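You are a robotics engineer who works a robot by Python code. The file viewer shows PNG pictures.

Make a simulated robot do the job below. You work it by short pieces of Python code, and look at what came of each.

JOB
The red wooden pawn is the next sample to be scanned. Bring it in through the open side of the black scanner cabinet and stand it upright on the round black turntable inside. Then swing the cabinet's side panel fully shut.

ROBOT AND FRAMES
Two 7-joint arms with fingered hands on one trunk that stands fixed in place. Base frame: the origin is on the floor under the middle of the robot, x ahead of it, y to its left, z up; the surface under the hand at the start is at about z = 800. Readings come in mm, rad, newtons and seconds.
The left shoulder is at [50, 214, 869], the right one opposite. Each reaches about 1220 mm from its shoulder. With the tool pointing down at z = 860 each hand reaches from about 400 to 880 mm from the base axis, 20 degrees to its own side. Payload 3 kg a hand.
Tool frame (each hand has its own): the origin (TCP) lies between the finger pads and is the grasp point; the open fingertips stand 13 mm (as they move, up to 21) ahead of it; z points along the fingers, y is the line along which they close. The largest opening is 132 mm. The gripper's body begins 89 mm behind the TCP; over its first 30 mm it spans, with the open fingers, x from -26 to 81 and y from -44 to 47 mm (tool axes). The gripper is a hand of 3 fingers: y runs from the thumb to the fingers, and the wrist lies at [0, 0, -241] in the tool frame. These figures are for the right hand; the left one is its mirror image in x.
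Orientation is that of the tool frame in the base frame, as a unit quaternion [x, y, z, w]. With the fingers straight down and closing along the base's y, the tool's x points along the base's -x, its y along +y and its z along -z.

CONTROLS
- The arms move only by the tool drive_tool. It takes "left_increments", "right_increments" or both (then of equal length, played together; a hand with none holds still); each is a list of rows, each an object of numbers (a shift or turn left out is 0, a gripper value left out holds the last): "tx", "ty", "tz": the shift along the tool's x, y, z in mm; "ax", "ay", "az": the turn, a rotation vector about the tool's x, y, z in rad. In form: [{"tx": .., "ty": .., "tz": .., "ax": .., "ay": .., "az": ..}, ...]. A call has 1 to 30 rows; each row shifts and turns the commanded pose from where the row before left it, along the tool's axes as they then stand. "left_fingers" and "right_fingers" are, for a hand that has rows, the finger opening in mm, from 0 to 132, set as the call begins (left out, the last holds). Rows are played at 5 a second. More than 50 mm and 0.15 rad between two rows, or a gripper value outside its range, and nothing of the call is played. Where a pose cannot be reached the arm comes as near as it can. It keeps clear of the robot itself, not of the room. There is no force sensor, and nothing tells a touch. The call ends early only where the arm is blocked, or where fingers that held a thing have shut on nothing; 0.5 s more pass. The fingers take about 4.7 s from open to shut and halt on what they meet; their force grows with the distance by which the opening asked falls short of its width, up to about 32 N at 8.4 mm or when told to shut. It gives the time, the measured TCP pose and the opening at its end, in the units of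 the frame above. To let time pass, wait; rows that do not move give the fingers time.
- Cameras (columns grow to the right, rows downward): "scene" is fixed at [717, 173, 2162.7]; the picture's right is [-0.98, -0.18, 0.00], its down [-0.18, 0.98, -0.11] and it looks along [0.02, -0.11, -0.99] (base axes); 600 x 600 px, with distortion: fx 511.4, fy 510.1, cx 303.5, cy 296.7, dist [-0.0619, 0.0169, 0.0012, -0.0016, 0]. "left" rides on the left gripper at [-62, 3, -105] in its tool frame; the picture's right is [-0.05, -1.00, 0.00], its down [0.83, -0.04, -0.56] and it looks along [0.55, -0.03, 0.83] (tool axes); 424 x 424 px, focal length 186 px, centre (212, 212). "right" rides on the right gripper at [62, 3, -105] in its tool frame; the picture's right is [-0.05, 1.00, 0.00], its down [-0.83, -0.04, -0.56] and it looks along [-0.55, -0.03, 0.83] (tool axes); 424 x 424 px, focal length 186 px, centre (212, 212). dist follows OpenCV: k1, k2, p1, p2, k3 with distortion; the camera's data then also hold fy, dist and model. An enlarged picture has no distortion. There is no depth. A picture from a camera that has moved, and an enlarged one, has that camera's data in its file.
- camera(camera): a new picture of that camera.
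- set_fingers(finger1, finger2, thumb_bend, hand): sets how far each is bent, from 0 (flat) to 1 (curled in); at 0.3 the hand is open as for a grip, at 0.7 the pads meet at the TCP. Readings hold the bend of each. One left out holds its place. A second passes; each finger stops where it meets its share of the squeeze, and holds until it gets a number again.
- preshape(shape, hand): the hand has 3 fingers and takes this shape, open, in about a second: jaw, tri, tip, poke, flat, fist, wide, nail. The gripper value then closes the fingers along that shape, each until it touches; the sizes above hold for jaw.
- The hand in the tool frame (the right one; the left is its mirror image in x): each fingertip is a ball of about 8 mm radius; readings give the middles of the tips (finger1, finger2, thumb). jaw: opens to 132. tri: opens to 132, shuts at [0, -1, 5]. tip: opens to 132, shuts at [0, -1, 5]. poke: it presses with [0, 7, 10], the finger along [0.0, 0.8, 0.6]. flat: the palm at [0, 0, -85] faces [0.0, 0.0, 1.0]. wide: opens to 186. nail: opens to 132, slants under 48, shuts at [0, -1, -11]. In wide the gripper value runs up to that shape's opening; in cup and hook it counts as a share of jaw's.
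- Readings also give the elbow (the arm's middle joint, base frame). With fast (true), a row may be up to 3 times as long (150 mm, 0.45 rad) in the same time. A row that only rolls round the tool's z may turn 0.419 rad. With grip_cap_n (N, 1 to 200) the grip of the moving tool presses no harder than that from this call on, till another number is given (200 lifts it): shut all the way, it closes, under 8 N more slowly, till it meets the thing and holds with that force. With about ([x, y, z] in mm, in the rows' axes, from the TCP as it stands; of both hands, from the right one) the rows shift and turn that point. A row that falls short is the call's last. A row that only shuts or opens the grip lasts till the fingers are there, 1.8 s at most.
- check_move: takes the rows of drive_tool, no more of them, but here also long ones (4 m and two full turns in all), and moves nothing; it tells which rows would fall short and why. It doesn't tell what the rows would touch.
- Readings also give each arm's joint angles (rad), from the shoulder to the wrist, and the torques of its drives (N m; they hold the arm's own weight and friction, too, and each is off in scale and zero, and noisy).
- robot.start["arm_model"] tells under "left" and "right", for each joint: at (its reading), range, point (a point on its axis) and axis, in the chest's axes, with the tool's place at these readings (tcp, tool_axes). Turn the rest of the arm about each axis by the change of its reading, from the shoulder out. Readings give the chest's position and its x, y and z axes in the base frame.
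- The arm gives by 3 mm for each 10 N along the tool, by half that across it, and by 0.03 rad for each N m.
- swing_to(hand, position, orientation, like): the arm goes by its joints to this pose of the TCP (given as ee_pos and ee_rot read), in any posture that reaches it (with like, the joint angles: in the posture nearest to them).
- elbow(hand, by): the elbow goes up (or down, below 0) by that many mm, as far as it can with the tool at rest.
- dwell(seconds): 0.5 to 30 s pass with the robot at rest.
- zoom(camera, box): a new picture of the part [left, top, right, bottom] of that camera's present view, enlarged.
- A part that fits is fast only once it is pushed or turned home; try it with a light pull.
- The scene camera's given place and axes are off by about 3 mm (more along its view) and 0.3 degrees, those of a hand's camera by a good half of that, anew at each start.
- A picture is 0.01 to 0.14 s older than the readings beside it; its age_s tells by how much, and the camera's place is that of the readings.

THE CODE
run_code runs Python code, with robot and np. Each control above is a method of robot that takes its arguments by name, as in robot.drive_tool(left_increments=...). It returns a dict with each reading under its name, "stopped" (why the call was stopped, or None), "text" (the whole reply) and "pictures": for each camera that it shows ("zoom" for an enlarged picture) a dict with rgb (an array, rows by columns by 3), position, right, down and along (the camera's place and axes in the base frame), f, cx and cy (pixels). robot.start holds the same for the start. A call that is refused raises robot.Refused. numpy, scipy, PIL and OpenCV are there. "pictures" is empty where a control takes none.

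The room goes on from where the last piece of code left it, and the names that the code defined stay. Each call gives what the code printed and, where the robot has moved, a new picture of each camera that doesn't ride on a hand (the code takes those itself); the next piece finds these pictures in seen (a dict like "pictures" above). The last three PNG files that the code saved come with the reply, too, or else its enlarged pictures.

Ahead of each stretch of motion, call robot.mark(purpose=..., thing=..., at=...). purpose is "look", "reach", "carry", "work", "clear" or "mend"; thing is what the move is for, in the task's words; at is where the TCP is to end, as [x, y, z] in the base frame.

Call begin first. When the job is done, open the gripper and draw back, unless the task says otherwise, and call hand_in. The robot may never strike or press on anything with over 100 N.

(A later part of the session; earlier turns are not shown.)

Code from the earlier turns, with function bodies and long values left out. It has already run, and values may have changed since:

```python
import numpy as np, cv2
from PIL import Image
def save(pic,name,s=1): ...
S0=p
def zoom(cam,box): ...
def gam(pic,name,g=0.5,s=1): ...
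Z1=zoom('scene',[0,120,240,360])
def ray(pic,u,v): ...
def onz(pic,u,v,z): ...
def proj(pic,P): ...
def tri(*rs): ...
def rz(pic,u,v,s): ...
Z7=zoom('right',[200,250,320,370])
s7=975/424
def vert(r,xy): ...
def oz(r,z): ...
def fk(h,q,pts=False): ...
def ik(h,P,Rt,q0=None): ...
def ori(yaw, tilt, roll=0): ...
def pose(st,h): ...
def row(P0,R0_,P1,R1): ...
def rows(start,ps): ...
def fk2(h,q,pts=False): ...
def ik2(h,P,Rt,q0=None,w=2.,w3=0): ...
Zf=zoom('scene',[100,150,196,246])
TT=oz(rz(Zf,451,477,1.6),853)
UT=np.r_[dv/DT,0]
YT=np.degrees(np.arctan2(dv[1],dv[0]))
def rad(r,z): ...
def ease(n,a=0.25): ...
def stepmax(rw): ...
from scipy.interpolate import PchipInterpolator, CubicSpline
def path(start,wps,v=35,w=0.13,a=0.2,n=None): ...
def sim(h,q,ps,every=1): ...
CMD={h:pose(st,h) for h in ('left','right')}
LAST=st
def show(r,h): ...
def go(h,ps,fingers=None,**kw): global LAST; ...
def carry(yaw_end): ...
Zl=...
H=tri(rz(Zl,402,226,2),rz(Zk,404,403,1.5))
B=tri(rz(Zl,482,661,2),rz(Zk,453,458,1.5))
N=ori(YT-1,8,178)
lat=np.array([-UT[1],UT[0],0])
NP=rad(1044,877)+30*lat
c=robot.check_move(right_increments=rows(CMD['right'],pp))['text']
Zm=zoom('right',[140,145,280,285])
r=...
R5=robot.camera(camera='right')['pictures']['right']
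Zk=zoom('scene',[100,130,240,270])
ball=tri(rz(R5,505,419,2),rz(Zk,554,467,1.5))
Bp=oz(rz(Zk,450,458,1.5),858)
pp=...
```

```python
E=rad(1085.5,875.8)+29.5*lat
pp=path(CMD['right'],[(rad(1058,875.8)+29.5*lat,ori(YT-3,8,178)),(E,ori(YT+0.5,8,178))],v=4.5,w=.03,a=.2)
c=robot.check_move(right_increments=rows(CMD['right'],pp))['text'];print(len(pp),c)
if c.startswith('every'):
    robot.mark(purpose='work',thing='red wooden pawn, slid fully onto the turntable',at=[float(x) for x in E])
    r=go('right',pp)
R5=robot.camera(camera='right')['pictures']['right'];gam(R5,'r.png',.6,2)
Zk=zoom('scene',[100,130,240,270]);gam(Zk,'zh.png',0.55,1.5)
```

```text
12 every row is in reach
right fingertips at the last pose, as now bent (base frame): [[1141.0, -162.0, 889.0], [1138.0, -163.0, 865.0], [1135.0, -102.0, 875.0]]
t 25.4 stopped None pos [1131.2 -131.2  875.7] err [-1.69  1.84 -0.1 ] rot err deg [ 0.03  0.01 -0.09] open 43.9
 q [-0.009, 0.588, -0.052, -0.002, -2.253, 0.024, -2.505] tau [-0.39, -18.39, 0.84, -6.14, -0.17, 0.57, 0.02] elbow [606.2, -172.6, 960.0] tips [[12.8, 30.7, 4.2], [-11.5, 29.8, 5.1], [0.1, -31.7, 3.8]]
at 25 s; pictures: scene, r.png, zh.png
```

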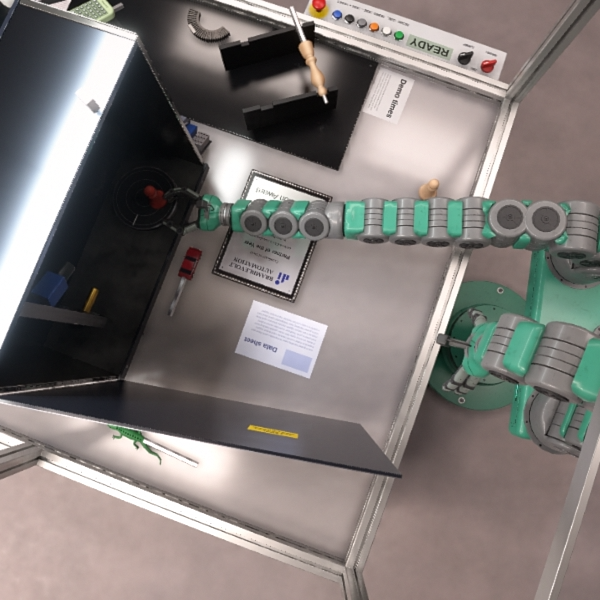

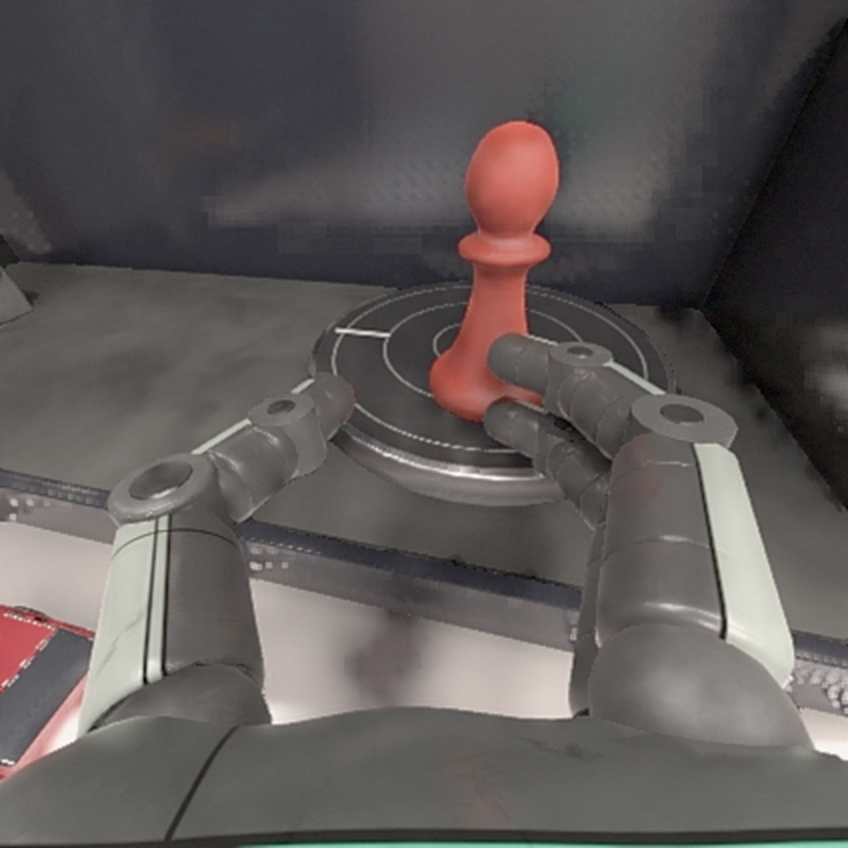

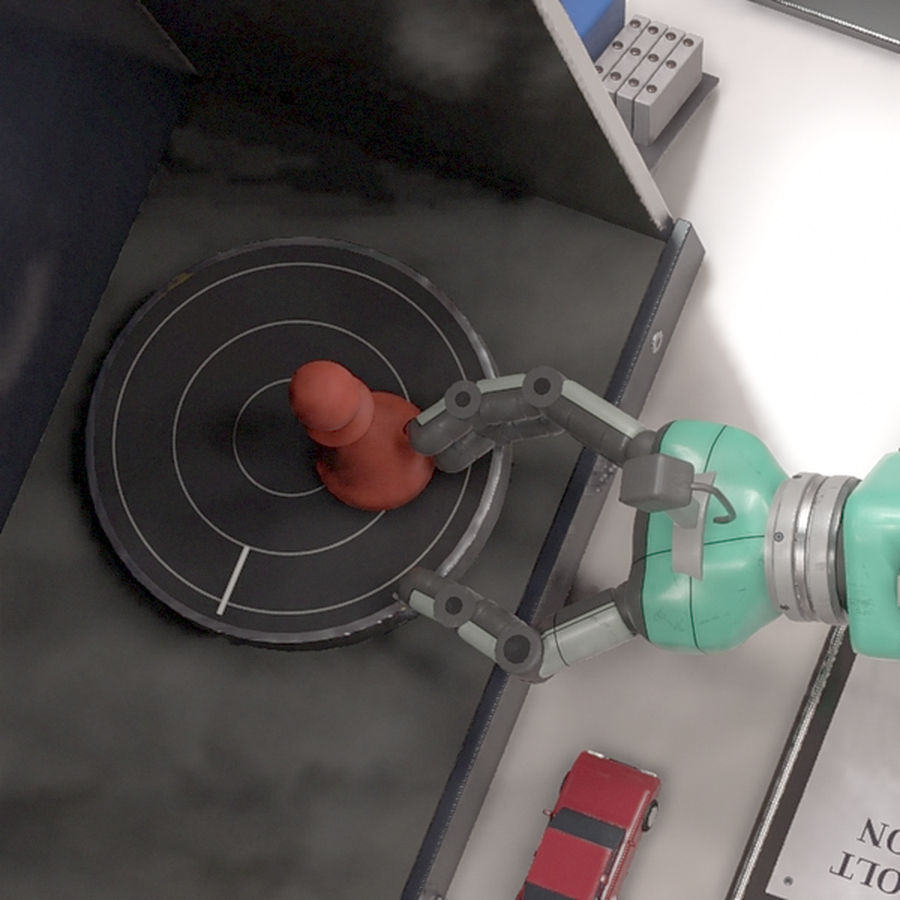

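```python
print('pawn',np.linalg.norm((oz(rz(Zk,375,451,1.5),857)-TT)[:2]))
HG=np.array([1165.,324.5,0])
BALLS=[((0,8,5),8),((0,-9,4),8),((0,-29,-4),9),((0,29,-4),9),((0,-42,-28),10),((0,42,-28),10),((12,8,5),8),((-12,8,5),8)]
def doorpose(al,rd,z,Rm,gap=0):
    a=np.radians(al);d=-np.array([np.cos(a),np.sin(a),0]);n=np.array([np.sin(a),-np.cos(a),0]) # n: push direction
    sup=max((Rm@np.array(c))@n+r for c,r in BALLS)
    return HG+d*rd-n*(3+sup+gap)+[0,0,z],Rm
def dori(al):
    s=al/81.7
    return ori(-35+21*s,np.interp(al,[0,40,70,81.7],[30,18,5,1]),0)
PRED=doorpose(0,395,1055,dori(0),55)
Lw=[([405,300,1195],ori(0,88,0)),([490,440,1160],ori(0,68,0)),([660,450,1085],ori(-24,40,0)),PRED]
n=28
lp=path(CMD['left'],Lw,v=35,w=.1,n=n)
ql=sim('left',np.array(LAST['left_joint angles']),lp,2)
push=[doorpose(al,395,1050-al*.3,dori(al)) for al in np.linspace(0,81.7,10)]
sim('left',ql,push)
Rw=[(rad(1040,890)+25*lat,ori(YT-5,9,178)),([900,-250,985],ori(-22,16,180)),([660,-420,1060],ori(-40,28,180))]
rp=path(CMD['right'],Rw,v=35,w=.1,n=n)
sim('right',np.array(LAST['right_joint angles']),rp,3)
a,b=rows(CMD['left'],lp),rows(CMD['right'],rp);print(stepmax(a),stepmax(b))
print(robot.check_move(left_increments=a,right_increments=b)['text'])
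print(robot.check_move(left_increments=rows(CMD['left'],lp[1::2]+push),right_increments=rows(CMD['right'],rp[1::2]+[rp[-1]]*10))['text'])
```

```text
pawn 36.29958740536648
0 [ 420.  118. 1198.] [-0.25 -0.01 -0.    0.35  0.    0.59  1.71] 0.0 elb [ 176.  180. 1502.] wr [ 420.  118. 1439.] 1531.0
2 [ 415.  142. 1198.] [-0.21 -0.02  0.01  0.36 -0.02  0.59  1.68] 0.0 elb [ 168.  194. 1503.] wr [ 414.  142. 1439.] 1531.0
4 [ 409.  188. 1197.] [-0.13 -0.03  0.03  0.37 -0.07  0.58  1.62] 0.0 elb [ 156.  217. 1504.] wr [ 406.  188. 1439.] 1530.0
6 [ 405.  248. 1196.] [ 0.   -0.04  0.06  0.37 -0.12  0.58  1.52] 0.0 elb [ 147.  245. 1503.] wr [ 399.  248. 1438.] 1529.0
8 [ 405.  306. 1195.] [ 0.14 -0.03  0.08  0.37 -0.15  0.57  1.42] 0.0 elb [ 143.  268. 1501.] wr [ 393.  306. 1436.] 1526.0
10 [ 426.  372. 1186.] [ 0.3  -0.03  0.11  0.39 -0.16  0.51  1.26] 0.0 elb [ 136.  298. 1494.] wr [ 383.  372. 1423.] 1511.0
12 [ 466.  427. 1170.] [ 0.43 -0.01  0.12  0.39 -0.1   0.44  1.12] 0.0 elb [ 151.  327. 1482.] wr [ 393.  427. 1400.] 1486.0
14 [ 506.  442. 1153.] [ 0.49  0.    0.12  0.41 -0.    0.37  0.98] 0.0 elb [ 163.  346. 1469.] wr [ 404.  449. 1371.] 1469.0
16 [ 550.  446. 1132.] [0.52 0.03 0.16 0.42 0.12 0.32 0.75] 0.0 elb [ 180.  378. 1448.] wr [ 421.  472. 1335.] 1448.0
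18 [ 598.  449. 1110.] [0.53 0.06 0.19 0.42 0.27 0.28 0.48] 0.0 elb [ 207.  414. 1420.] wr [ 448.  496. 1292.] 1420.0
20 [ 649.  450. 1089.] [0.51 0.11 0.22 0.41 0.48 0.27 0.16] 0.0 elb [ 243.  448. 1387.] wr [ 483.  520. 1249.] 1387.0
22 [ 703.  442. 1072.] [ 0.52  0.16  0.18  0.38  0.74  0.3  -0.08] 0.0 elb [ 297.  463. 1357.] wr [ 531.  535. 1213.] 1363.0
24 [ 744.  425. 1061.] [ 0.54  0.2   0.11  0.36  0.96  0.33 -0.21] 0.0 elb [ 342.  462. 1335.] wr [ 572.  535. 1190.] 1344.0
26 [ 765.  415. 1056.] [ 0.58  0.22  0.06  0.34  1.09  0.35 -0.26] 0.0 elb [ 365.  460. 1323.] wr [ 594.  533. 1178.] 1332.0
27 [ 770.  413. 1055.] [ 0.59  0.22  0.04  0.34  1.12  0.35 -0.27] 0.0 elb [ 370.  458. 1321.] wr [ 599.  533. 1176.] 1330.0
0 [ 770.  358. 1050.] [ 0.53  0.2   0.04  0.38  1.2   0.32 -0.34] 0.0 elb [ 372.  422. 1330.] wr [ 599.  478. 1171.] 1343.0
1 [ 770.  293. 1047.] [ 0.4   0.17  0.07  0.43  1.37  0.27 -0.5 ] 0.0 elb [ 366.  385. 1335.] wr [ 589.  409. 1158.] 1354.0
2 [ 781.  228. 1045.] [ 0.26  0.16  0.09  0.47  1.63  0.22 -0.71] 0.0 elb [ 372.  346. 1332.] wr [ 591.  339. 1145.] 1355.0
3 [ 802.  166. 1042.] [ 0.16  0.16  0.05  0.48  1.99  0.22 -0.92] 0.0 elb [ 392.  291. 1326.] wr [ 604.  272. 1132.] 1352.0
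4 [ 834.  109. 1039.] [ 0.05  0.18 -0.    0.47  2.31  0.22 -1.04] 0.0 elb [ 416.  232. 1312.] wr [ 628.  207. 1118.] 1341.0
5 [ 874.   57. 1036.] [-0.04  0.21 -0.03  0.44  2.58  0.22 -1.14] 0.0 elb [ 443.  182. 1288.] wr [ 661.  149. 1101.] 1318.0
6 [ 922.   13. 1034.] [-0.11  0.26 -0.04  0.4   2.79  0.21 -1.26] 0.0 elb [ 474.  143. 1256.] wr [ 701.   98. 1083.] 1285.0
7 [ 974.  -22. 1031.] [-0.3   0.31  0.08  0.33  2.86  0.19 -1.45] 0.0 elb [ 509.  121. 1214.] wr [ 748.   55. 1064.] 1244.0
8 [1031.  -47. 1028.] [-0.45  0.38  0.16  0.23  2.86  0.15 -1.46] 0.0 elb [ 540.   86. 1159.] wr [ 800.   20. 1045.] 1184.0
9 [1091.  -64. 1025.] [-0.45  0.49  0.13  0.08  2.86  0.06 -1.32] 0.0 elb [ 574.   55. 1074.] wr [ 857.   -6. 1030.] 1088.0
0 [1129. -133.  877.] [ 0.05  0.58 -0.09  0.01 -2.27  0.04 -2.49] 0.0 elb [ 605. -179.  968.] wr [ 890. -145.  911.] 1047.0
3 [1096. -138.  887.] [ 0.17  0.5  -0.2   0.13 -2.41  0.12 -2.24] 0.0 elb [ 589. -175. 1030.] wr [ 857. -133.  924.] 1074.0
6 [1034. -160.  914.] [-0.05  0.4  -0.08  0.27 -2.55  0.19 -1.98] 0.0 elb [ 558. -143. 1119.] wr [ 799. -129.  959.] 1165.0
9 [ 973. -198.  948.] [-0.14  0.33 -0.    0.35 -2.5   0.23 -2.  ] 0.0 elb [ 521. -144. 1184.] wr [ 745. -141. 1003.] 1228.0
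12 [ 913. -241.  979.] [-0.15  0.27  0.01  0.41 -2.38  0.25 -2.06] 0.0 elb [ 483. -154. 1237.] wr [ 696. -159. 1044.] 1275.0
15 [ 852. -282. 1003.] [-0.13  0.21  0.01  0.46 -2.29  0.25 -2.08] 0.0 elb [ 441. -168. 1281.] wr [ 645. -183. 1080.] 1314.0
18 [ 790. -324. 1025.] [-0.09  0.16  0.    0.5  -2.2   0.24 -2.12] 0.0 elb [ 397. -187. 1320.] wr [ 595. -212. 1113.] 1350.0
21 [ 728. -369. 1044.] [-0.03  0.11 -0.    0.54 -2.1   0.23 -2.19] 0.0 elb [ 351. -206. 1352.] wr [ 547. -244. 1144.] 1379.0
24 [ 678. -406. 1056.] [ 0.03  0.07 -0.    0.56 -2.03  0.21 -2.26] 0.0 elb [ 315. -223. 1373.] wr [ 510. -272. 1166.] 1397.0
27 [ 660. -420. 1060.] [ 0.06  0.06 -0.    0.57 -2.    0.21 -2.29] 0.0 elb [ 302. -229. 1380.] wr [ 497. -283. 1173.] 1402.0
(np.float64(36.991921382524275), np.float64(0.0886177446471534)) (np.float64(26.96613141508979), np.float64(0.04120031106446066))
every row is in reach
left fingertips at the last pose, as now bent (base frame): [[821.0, 468.0, 1062.0], [811.0, 475.0, 1042.0], [730.0, 350.0, 1052.0]]
right fingertips at the last pose, as now bent (base frame): [[648.0, -450.0, 1068.0], [640.0, -442.0, 1046.0], [682.0, -399.0, 1058.0]]
left hand would fall short: row 19 (row 19: joint 3 at its end (1 is at the shoulder); short by 40.0 mm and 0.052 rad; another posture of the arm reaches the last pose)
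left fingertips at the last pose, as now bent (base frame): [[1114.0, 7.0, 1037.0], [1114.0, 7.0, 1013.0], [1077.0, -138.0, 1025.0]]
right fingertips at the last pose, as now bent (base frame): [[648.0, -450.0, 1068.0], [639.0, -442.0, 1047.0], [682.0, -399.0, 1058.0]]
at 25 s; pictures: scene
```

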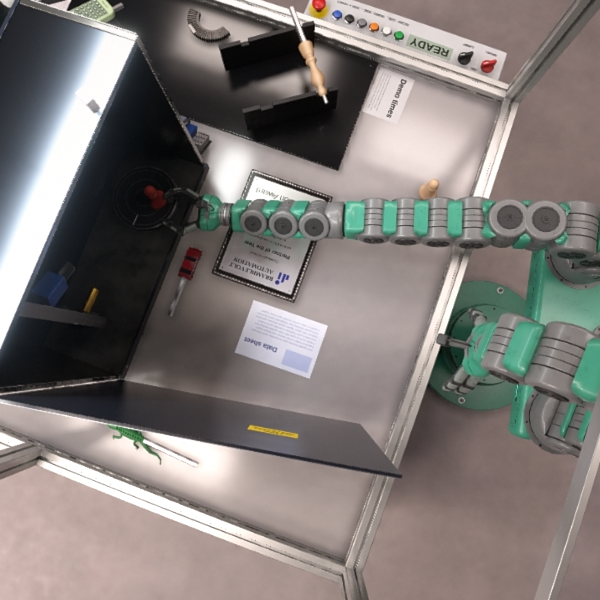

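```python
ALS=[0,20,40,55,65,73,78,81.7]
cands={'A':([-45,-45,-45,-42,-38,-32,-27,-22],[45,45,42,36,29,21,14,7]),
       'B':([-40,-40,-40,-38,-34,-29,-25,-20],[55,55,52,45,36,26,17,9]),
       'C':([-55,-55,-55,-52,-45,-37,-30,-24],[40,40,38,32,26,19,12,6])}
def mk(k):
    return lambda al: ori(float(PchipInterpolator(ALS,cands[k][0])(min(al,81.7))),float(PchipInterpolator(ALS,cands[k][1])(min(al,81.7))),0)
for k in cands:
    dori=mk(k);print(k)
    PRED=doorpose(0,400,1055,dori(0),45)
    Lw=[([405,300,1195],ori(-6,88,0)),([490,430,1160],ori(-12,75,0)),([660,440,1085],ori(cands[k][0][0]+10,cands[k][1][0]+9,0)),PRED]
    lp=path(CMD['left'],Lw,v=35,w=.1,n=28)
    push=[doorpose(al,400,1050-al*.4,dori(al)) for al in np.linspace(0,81.7,16)]
    sim('left',ql,[PRED]+push,4)
    print(robot.check_move(left_increments=rows(CMD['left'],lp[1::2]+push),right_increments=rows(CMD['right'],rp[1::2]+[rp[-1]]*16))['text'].split('\n')[0])
```

```text
A
0 [ 765.  400. 1055.] [ 0.66  0.25 -0.07  0.25  0.9   0.44  0.02] 0.0 elb [ 405.  438. 1330.] wr [ 644.  521. 1226.] 1330.0
4 [ 775.  234. 1043.] [ 0.36  0.2  -0.04  0.33  0.92  0.34  0.04] 0.0 elb [ 411.  326. 1354.] wr [ 654.  355. 1214.] 1355.0
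8 [ 837.   95. 1035.] [ 0.12  0.23 -0.03  0.3   0.93  0.28  0.21] 0.0 elb [ 458.  243. 1328.] wr [ 711.  221. 1197.] 1330.0
12 [ 945.  -10. 1026.] [-0.05  0.32 -0.02  0.21  0.96  0.22  0.36] 0.0 elb [ 525.  179. 1255.] wr [ 790.  121. 1157.] 1258.0
16 [1088.  -69. 1017.] [-0.45  0.5   0.16  0.04  1.42  0.09  0.09] 0.1 elb [ 581.   77. 1076.] wr [ 866.   21. 1047.] 1081.0
every row is in reach
B
0 [ 765.  404. 1055.] [ 0.67  0.25 -0.11  0.22  0.76  0.44  0.26] 0.0 elb [ 414.  410. 1342.] wr [ 659.  493. 1253.] 1342.0
4 [ 774.  237. 1043.] [ 0.33  0.2  -0.06  0.3   0.69  0.35  0.37] 0.0 elb [ 417.  297. 1365.] wr [ 668.  326. 1241.] 1365.0
8 [ 837.   95. 1035.] [ 0.09  0.24 -0.05  0.26  0.61  0.31  0.62] 0.0 elb [ 464.  215. 1335.] wr [ 724.  189. 1226.] 1335.0
12 [ 944.  -10. 1026.] [-0.08  0.33 -0.02  0.17  0.59  0.26  0.78] 0.0 elb [ 528.  160. 1260.] wr [ 798.   98. 1185.] 1260.0
16 [1088.  -69. 1017.] [-0.07  0.49 -0.11  0.05  0.9   0.03  0.68] 0.0 elb [ 586.  100. 1090.] wr [ 864.   13. 1055.] 1094.0
every row is in reach
C
0 [ 765.  396. 1055.] [ 0.66  0.29 -0.03  0.2   0.92  0.5  -0.09] 0.0 elb [ 418.  471. 1302.] wr [ 659.  547. 1210.] 1302.0
4 [ 776.  231. 1043.] [ 0.4   0.23 -0.03  0.31  0.98  0.4  -0.13] 0.0 elb [ 428.  356. 1332.] wr [ 670.  382. 1199.] 1335.0
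8 [ 836.   95. 1035.] [ 0.18  0.26 -0.03  0.28  1.01  0.34  0.02] 0.0 elb [ 476.  272. 1308.] wr [ 728.  251. 1184.] 1311.0
12 [ 944.  -10. 1026.] [ 0.    0.35 -0.01  0.19  1.09  0.28  0.17] 0.0 elb [ 542.  207. 1233.] wr [ 807.  149. 1144.] 1236.0
16 [1088.  -69. 1017.] [-0.39  0.5   0.13  0.05  1.58  0.1  -0.06] 0.1 elb [ 585.   88. 1076.] wr [ 869.   29. 1042.] 1083.0
every row is in reach
at 25 s; pictures: scene
```

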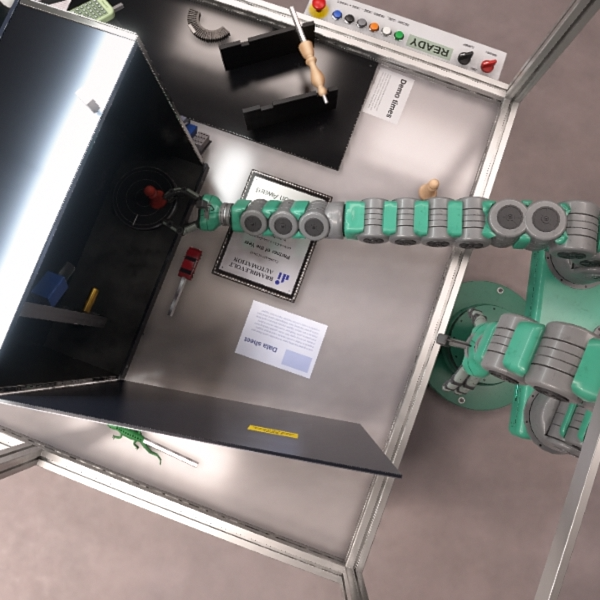

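```python
dori=mk('A');PRED=doorpose(0,400,1055,dori(0),45)
Lw=[([403,305,1195],ori(-6,88,0)),([485,445,1160],ori(-12,75,0)),([660,452,1085],ori(-35,54,0)),PRED]
lp=path(CMD['left'],Lw,v=35,w=.1,n=28)
hp=np.array([[-92,12,-98],[-92,-12,-98],[-76,-12,-84],[-82,-12,-127],[0,-84,4],[28,-46,-100],[-28,-46,-100],[-12,82,5]])
def ddoor(p): return np.hypot(max(544-p[0],0),max(abs(p[1]-324)-4,0))
print([round(min(ddoor(P+Rm@x) for x in hp)) for P,Rm in lp])
a,b=rows(CMD['left'],lp),rows(CMD['right'],rp);print(stepmax(a),stepmax(b))
c=robot.check_move(left_increments=a,right_increments=b)['text'];print(c)
if c.startswith('every') and min(min(ddoor(P+Rm@x) for x in hp) for P,Rm in lp[:22])>25:
    robot.mark(purpose='reach',thing="cabinet's side panel (right hand draws back from the pawn)",at=[float(x) for x in PRED[0]])
    r=robot.drive_tool(left_increments=a,right_increments=b,left_fingers=0,grip_cap_n=12)
    CMD['left']=lp[-1];CMD['right']=rp[-1];LAST=r;show(r,'left');show(r,'right')
    L1=robot.camera(camera='left')['pictures']['left'];gam(L1,'l.png',.6,2)
    R6=robot.camera(camera='right')['pictures']['right'];gam(R6,'r.png',.6,2)
    Zk=zoom('scene',[100,130,240,270]);gam(Zk,'zh.png',0.55,1.5)
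```

```text
[160, 155, 147, 137, 128, 114, 90, 69, 55, 52, 51, 57, 72, 87, 81, 67, 53, 45, 47, 50, 53, 52, 44, 34, 24, 17, 13, 11]
(np.float64(35.911622812049806), np.float64(0.08456522034757695)) (np.float64(26.96613141508979), np.float64(0.04120031106446066))
every row is in reach
left fingertips at the last pose, as now bent (base frame): [[826.0, 444.0, 1060.0], [814.0, 456.0, 1043.0], [714.0, 345.0, 1052.0]]
right fingertips at the last pose, as now bent (base frame): [[648.0, -450.0, 1068.0], [640.0, -442.0, 1046.0], [682.0, -399.0, 1058.0]]
t 31.4 stopped None pos [ 766.2  400.4 1055.3] err [1.2  0.39 0.3 ] rot err deg [ 0.37  0.05 -0.05] open 0.0
 q [-0.271, 0.244, 0.524, 0.101, 0.073, 0.51, 0.145] tau [0.57, -13.94, -10.01, -3.56, 1.58, 0.13, 0.0] elbow [400.2, 423.6, 1276.0] tips [[-11.5, 3.2, 5.6], [12.5, 3.5, 5.6], [0.4, -6.3, 3.4]]
t 31.4 stopped None pos [ 659.6 -419.9 1058.7] err [-0.4  0.1 -1.3] rot err deg [-0.12 -0.3   0.31] open 44.6
 q [0.171, 0.061, -0.326, 0.562, -2.248, 0.068, -1.58] tau [0.75, -10.03, 2.31, -2.39, 0.05, 1.25, 0.08] elbow [312.5, -134.7, 1345.4] tips [[12.8, 30.7, 4.2], [-11.5, 29.8, 5.1], [0.1, -31.7, 3.8]]
at 32 s; pictures: scene, l.png, r.png, zh.png
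```

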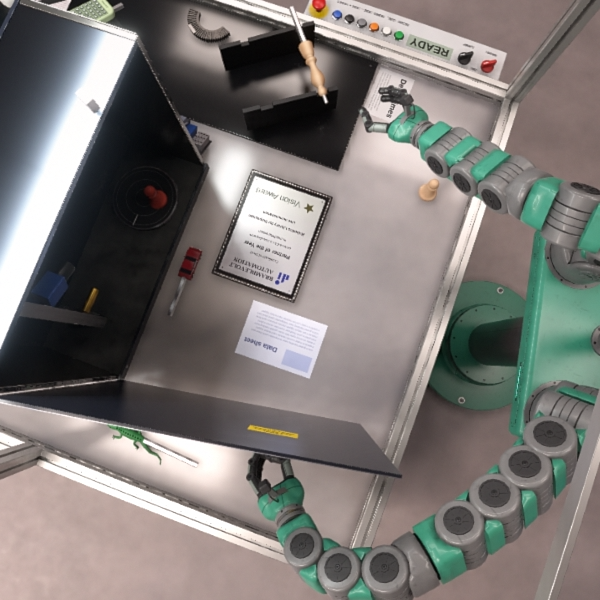

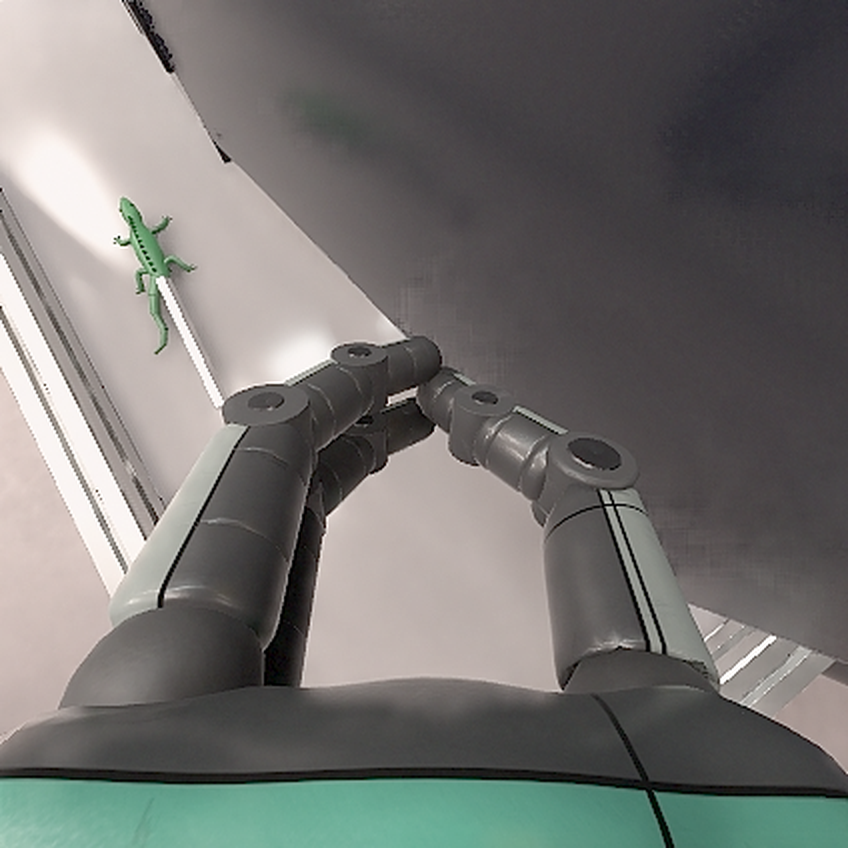

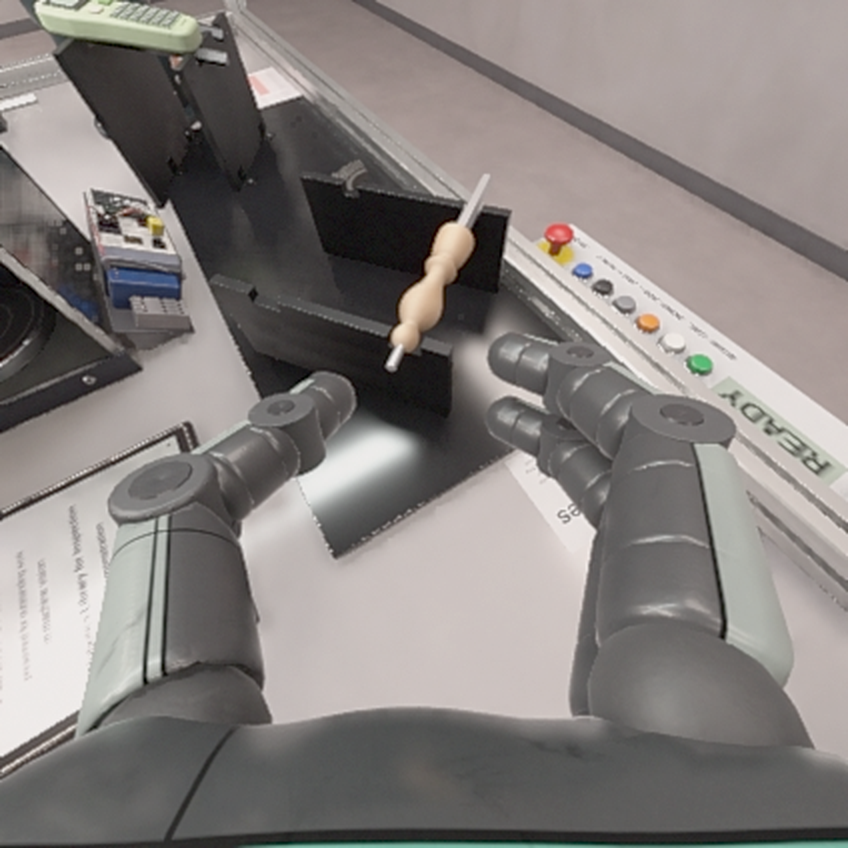

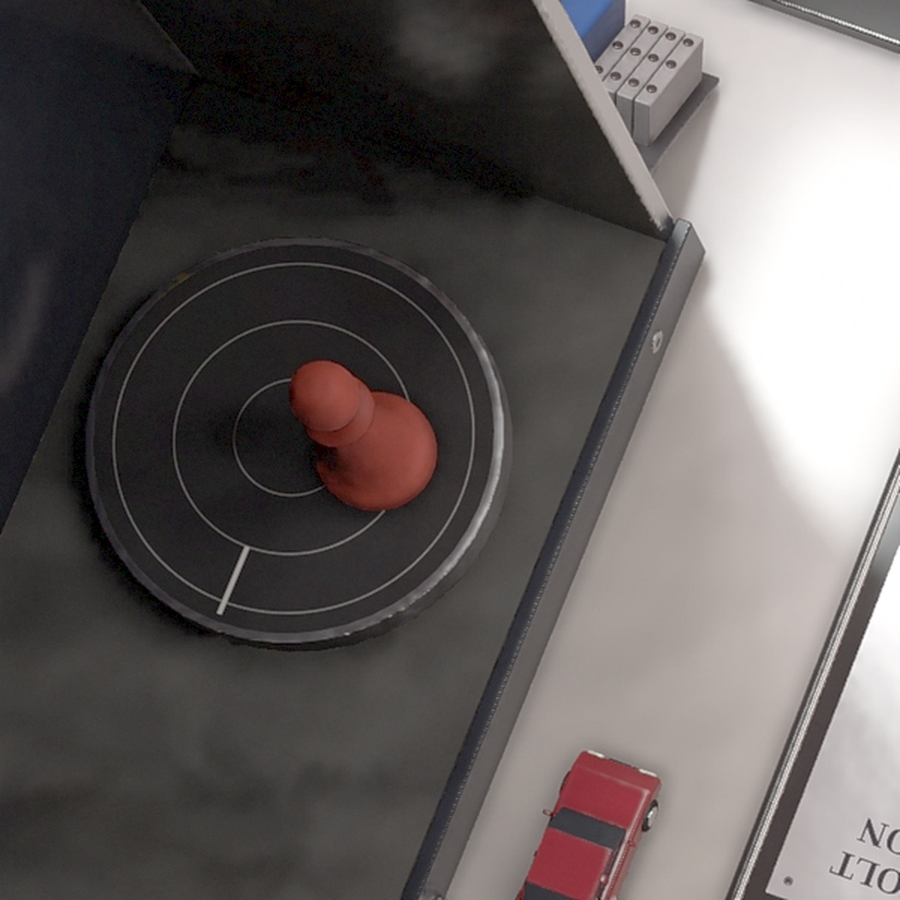

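```python
car=tri(rz(Z1,757,584,1.6),rz(Z7,848,198,s7));print('car roof',car)
print('plaque',tri(rz(Z1,852,612,1.6),rz(Z7,866,80,s7)))
als=np.linspace(0,76,20)
W=[doorpose(al,400,1050-al*.4,dori(al)) for al in als]
pp=path(CMD['left'],W,v=25,w=.1,n=30,a=.25)
a=rows(CMD['left'],pp);print(stepmax(a))
c=robot.check_move(left_increments=a)['text'];print(c)
fin=[doorpose(al,400,1050-al*.4,dori(al)) for al in (78,80,81.7,82.5)]
c2=robot.check_move(left_increments=rows(CMD['left'],pp[1::2]+fin))['text'];print(c2)
if c.startswith('every') and car[0][2]<836:
    robot.mark(purpose='work',thing="cabinet's side panel",at=[float(x) for x in fin[2][0]])
    r=go('left',pp)
    L1=robot.camera(camera='left')['pictures']['left'];gam(L1,'l.png',.6,2)
    Zr=zoom('right',[0,110,110,220]);gam(Zr,'r.png',.5,2)
    Zn=zoom('scene',[0,0,240,240]);gam(Zn,'zh.png',0.55,1.6)
```

```text
car roof (array([1062.32,   -5.61,  825.27]), [np.float64(1.0223777749081409), np.float64(1.0223777749083889)])
plaque (array([997.04,   0.93, 809.84]), [np.float64(0.35976573074975127), np.float64(0.35976573074967416)])
(np.float64(25.861893256869905), np.float64(0.05825357897194478))
every row is in reach
left fingertips at the last pose, as now bent (base frame): [[1056.0, -60.0, 1029.0], [1050.0, -56.0, 1006.0], [1048.0, -65.0, 1018.0]]
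every row is in reach
left fingertips at the last pose, as now bent (base frame): [[1101.0, -69.0, 1028.0], [1098.0, -68.0, 1004.0], [1095.0, -76.0, 1016.0]]
t 38.3 stopped None pos [1046.8  -58.8 1019.2] err [-0.95 -0.29 -0.4 ] rot err deg [ 0.11  0.14 -0.15] open 0.0
 q [-0.649, 0.483, 0.33, 0.012, 0.885, 0.208, 0.543] tau [-0.2, -23.79, -2.49, -5.83, 1.08, -0.57, -0.13] elbow [560.8, 87.3, 1105.0] tips [[-11.5, 3.2, 5.6], [12.5, 3.5, 5.6], [-0.2, -4.6, 3.9]]
at 39 s; pictures: scene, l.png, r.png, zh.png
```

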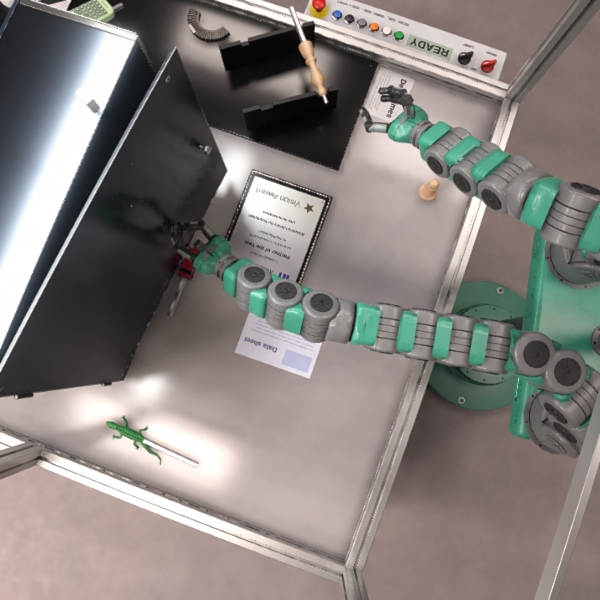

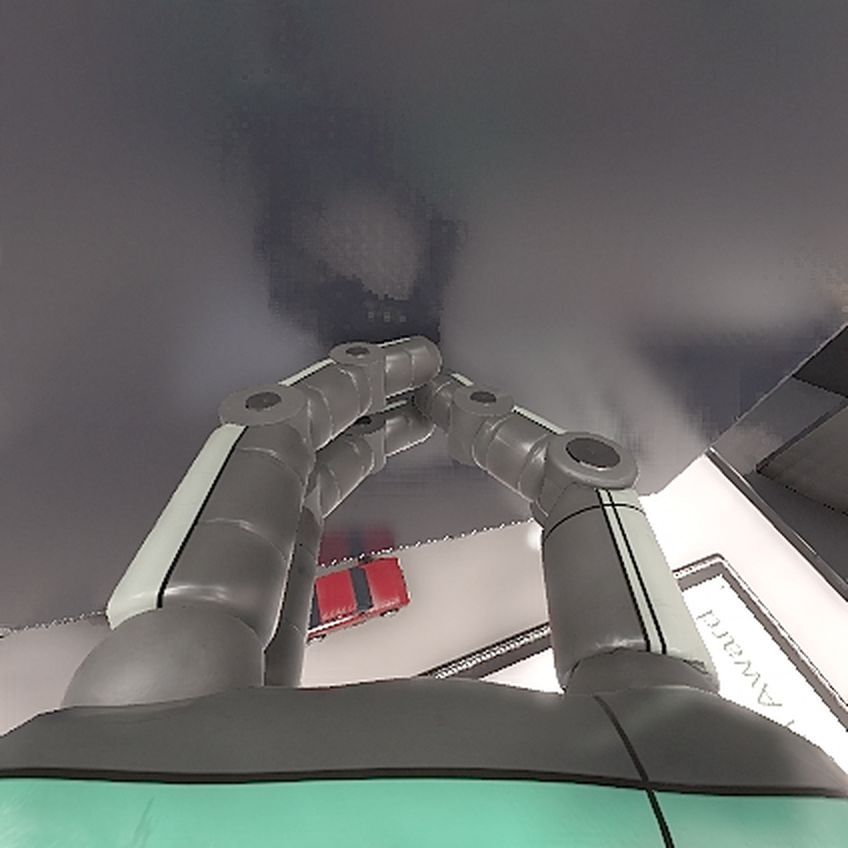

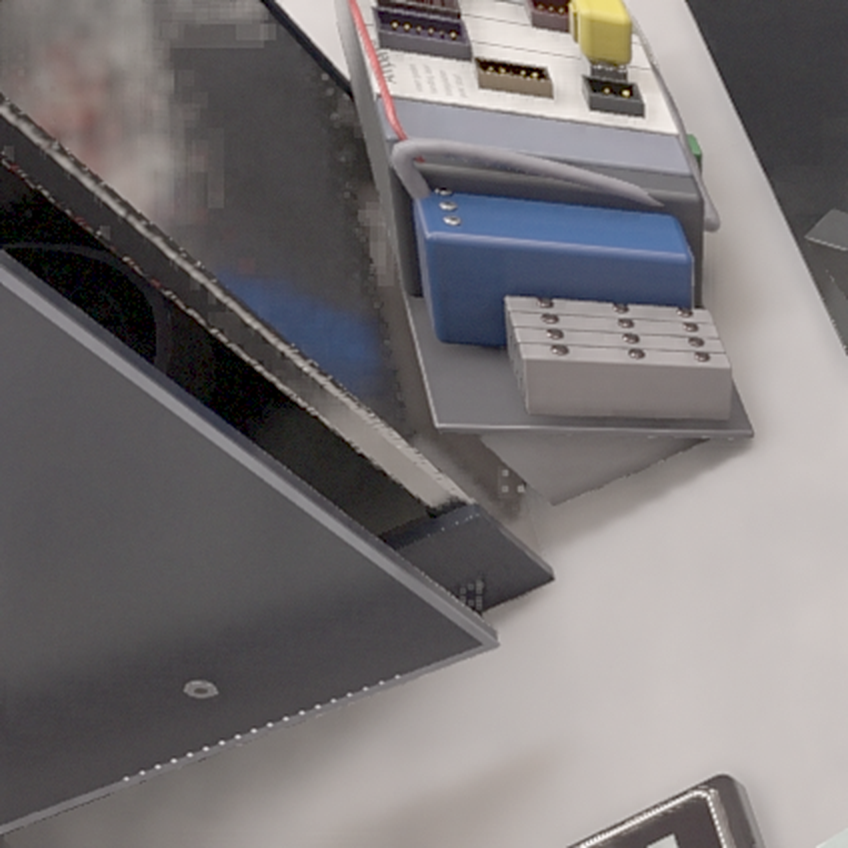

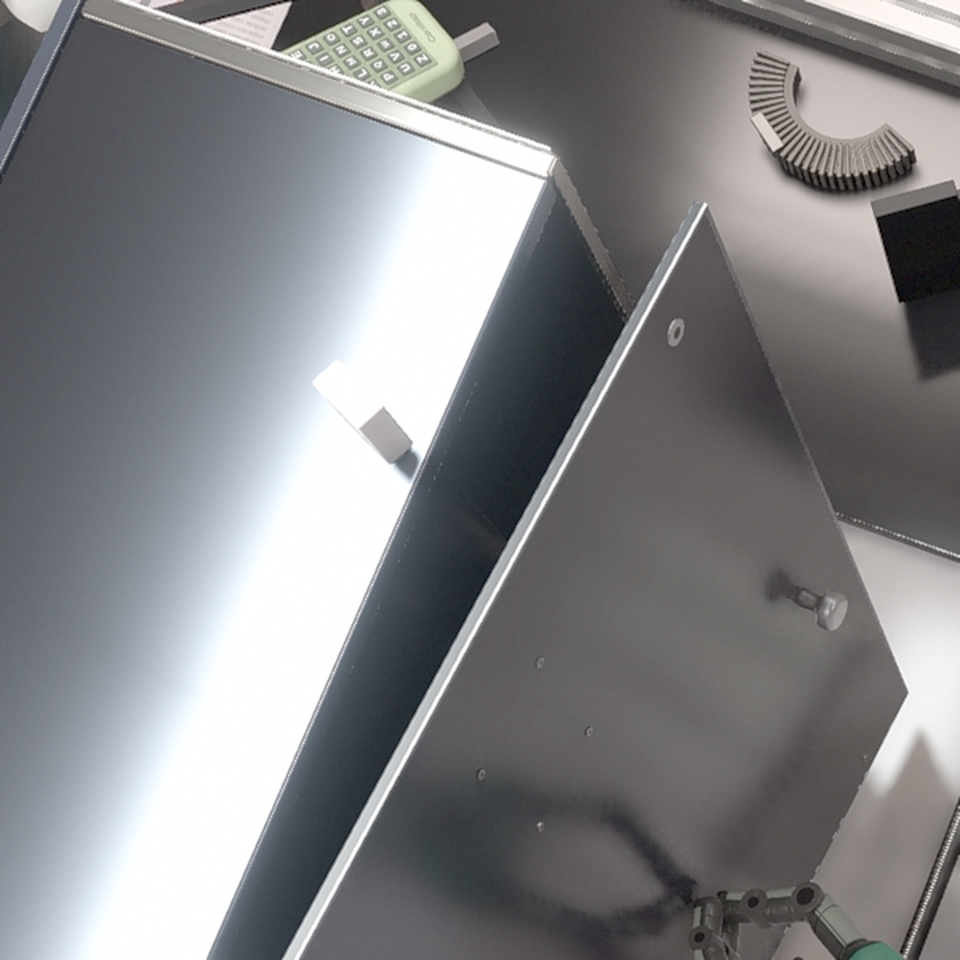

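```python
d1=oz(rz(Zn,697,202,1.6),1397);d2=oz(rz(Zn,283,958,1.6),1397);c1=oz(rz(Zn,552,178,1.6),1397);c2=oz(rz(Zn,209,958,1.6),1397)
print(d1,d2,c1,c2)
ad=np.degrees(np.arctan2(*(d2-d1)[1::-1]));ac=np.degrees(np.arctan2(*(c2-c1)[1::-1]));print(ad,ac)
nc=np.array([np.sin(np.radians(ac)),-np.cos(np.radians(ac)),0]);print('gap at edge',(c1-d1)@nc,np.linalg.norm((d1-HG)[:2]),'gap2',(c1-d2)@nc,np.linalg.norm((d2-HG)[:2]))
Pm,Rm=pose(LAST,'left');tipp=Pm+Rm@[-12,3.3,5.6];print('contact r',np.linalg.norm((tipp-HG)[:2]),'tip front to cabinet plane',(c1-tipp)@nc-8)
for al in (81.7,82,82.3,82.6):
    P,Rq=doorpose(al,400,1050-al*.4,dori(al));print(al,P,(P+Rq@[-12,3.3,5.6]-(CMD['left'][0]+CMD['left'][1]@[-12,3.3,5.6]))@nc)
```

```text
[1013.83 -279.14 1397.  ] [1109.76   66.95 1397.  ] [1075.99 -278.72 1397.  ] [1138.94   72.28 1397.  ]
74.50681852422655 79.83175702456563
gap at edge 61.10593263576881 622.2767469338888 gap2 27.776341706748774 263.4027632684704
contact r 399.8810384518034 tip front to cabinet plane 50.058373420469565
81.7 [1088.32  -68.55 1017.32] 39.785809949694155
82 [1090.35  -68.94 1017.2 ] 41.84983890853928
82.3 [1092.38  -69.32 1017.08] 43.914214833720656
82.6 [1094.41  -69.69 1016.96] 45.97888364871501
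at 39 s; pictures: none, as the robot has not moved
```

```python
W=[doorpose(al,400,1050-al*.4,dori(al)) for al in (78,80,82.1)]
pp=path(CMD['left'],W,v=6,w=.04,a=.3)
c=robot.check_move(left_increments=rows(CMD['left'],pp))['text'];print(len(pp),c)
if c.startswith('every'):
    robot.mark(purpose='work',thing="cabinet's side panel",at=[float(x) for x in W[-1][0]])
    r=go('left',pp)
    Zr=zoom('right',[0,110,110,220]);gam(Zr,'r.png',.5,2)
    Zn=zoom('scene',[0,0,240,240]);gam(Zn,'zh.png',0.55,1.6)
    Zo=zoom('scene',[90,10,190,110]);gam(Zo,'zo.png',0.7,1.6)
```

```text
11 every row is in reach
left fingertips at the last pose, as now bent (base frame): [[1098.0, -68.0, 1028.0], [1095.0, -67.0, 1004.0], [1093.0, -75.0, 1016.0]]
t 44.2 stopped None pos [1091.1  -66.1 1017.4] err [0.08 2.97 0.24] rot err deg [-0.17 -0.2  -0.12] open 0.0
 q [-0.525, 0.55, 0.218, -0.038, 1.002, 0.117, 0.599] tau [0.07, -21.18, -2.09, -5.4, 0.65, -1.33, -0.06] elbow [582.5, 71.6, 1038.7] tips [[-12.2, 0.9, 3.8], [12.5, 3.5, 5.6], [-0.4, -5.9, 3.6]]
at 44 s; pictures: scene, r.png, zh.png, zo.png
```

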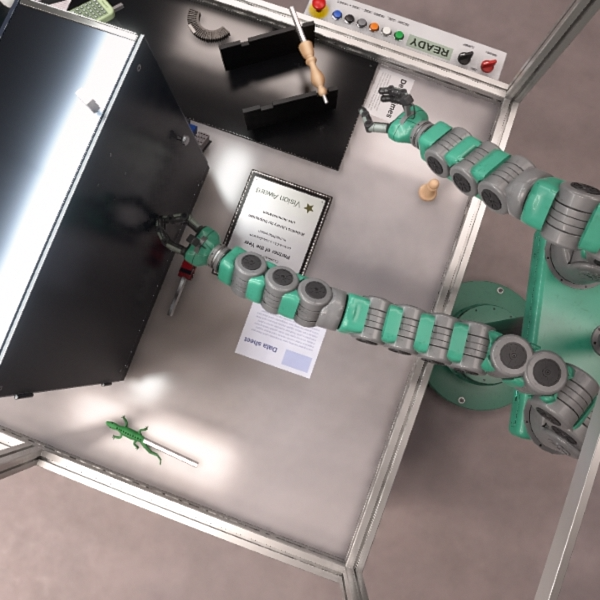

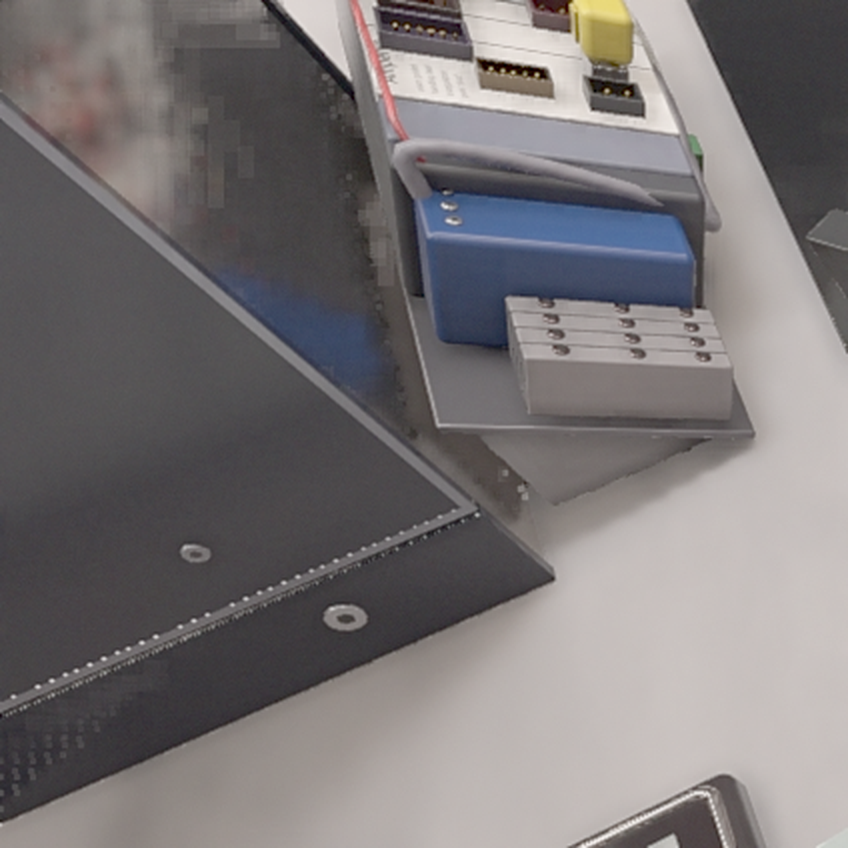

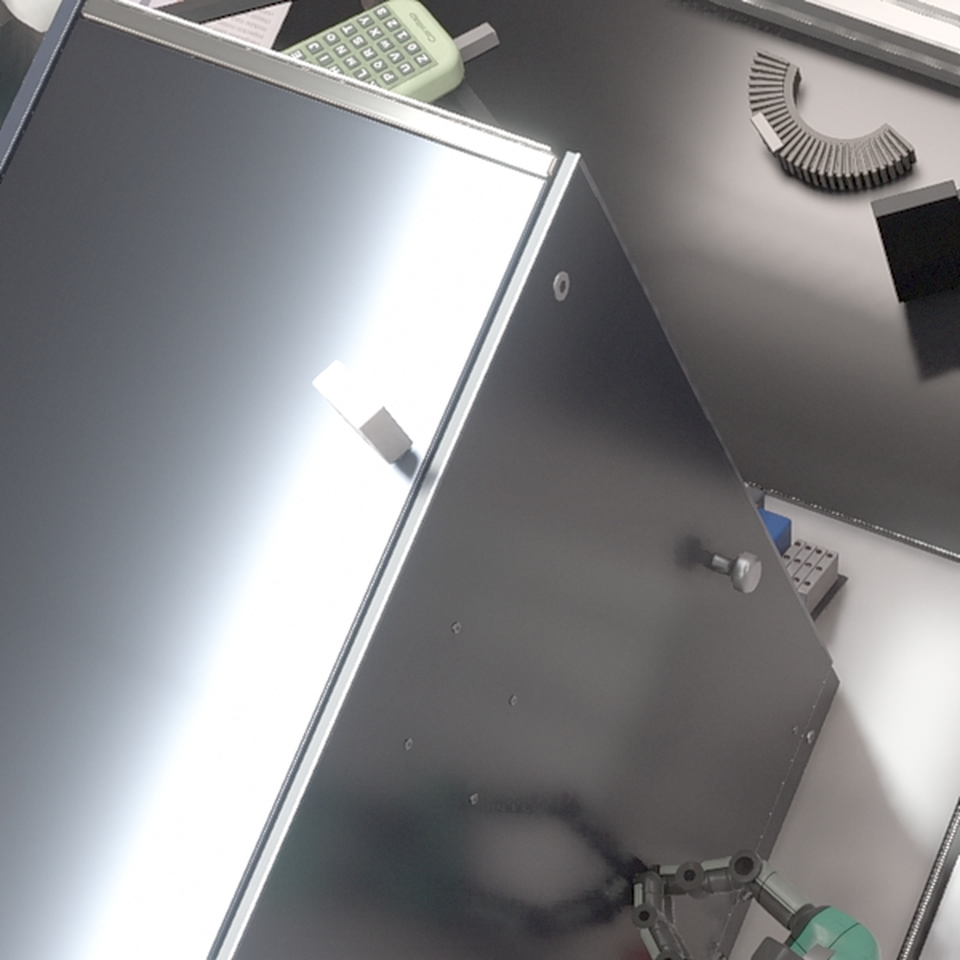

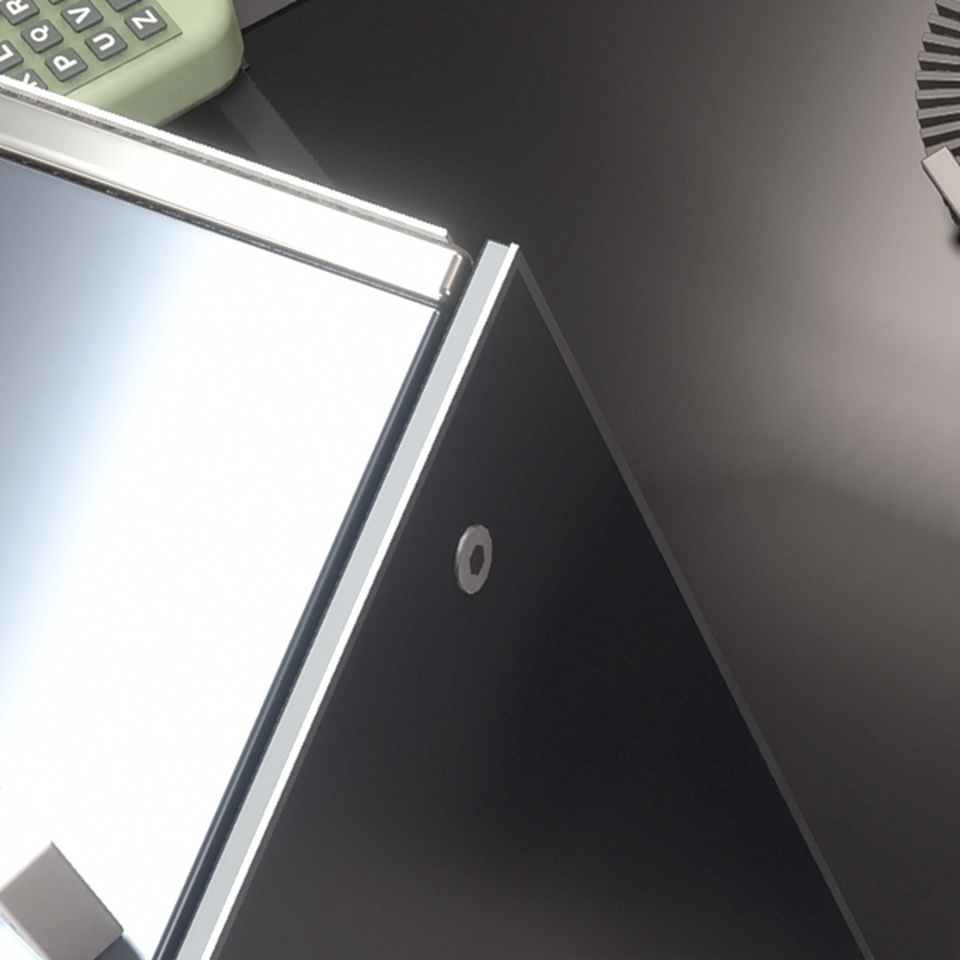

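```python
E=np.array([860.,40,1040])
pp=path(CMD['left'],[doorpose(76,400,1020,dori(76)),(E,ori(-38,36,0))],v=28,w=.07,a=.3)
c=robot.check_move(left_increments=rows(CMD['left'],pp))['text'];print(len(pp),c)
if c.startswith('every'):
    robot.mark(purpose='clear',thing="cabinet's side panel",at=[float(x) for x in E])
    r=go('left',pp)
    Zr=zoom('right',[0,110,110,220]);gam(Zr,'r.png',.5,2)
    Zo2=zoom('scene',[90,10,190,110]);gam(Zo2,'zo.png',0.7,1.6)
    S1=robot.camera(camera='scene')['pictures']['scene']
    Image.fromarray(np.hstack([S0['rgb'],S1['rgb']]).astype(np.uint8)).resize((1800,900),Image.LANCZOS).save('cmp.png')
```

```text
16 every row is in reach
left fingertips at the last pose, as now bent (base frame): [[868.0, 35.0, 1048.0], [859.0, 44.0, 1027.0], [859.0, 33.0, 1037.0]]
t 47.9 stopped None pos [ 860.3   40.3 1039.8] err [ 0.3  0.3 -0.2] rot err deg [ 0.08  0.14 -0.1 ] open 0.0
 q [-0.461, 0.215, 0.361, 0.29, 0.25, 0.176, 0.504] tau [-0.05, -17.64, -7.5, -5.36, 0.7, 0.22, -0.09] elbow [453.7, 232.8, 1296.1] tips [[-12.3, 2.9, 4.1], [12.5, 3.5, 5.6], [0.2, -5.3, 3.6]]
at 48 s; pictures: scene, r.png, zo.png, cmp.png
```

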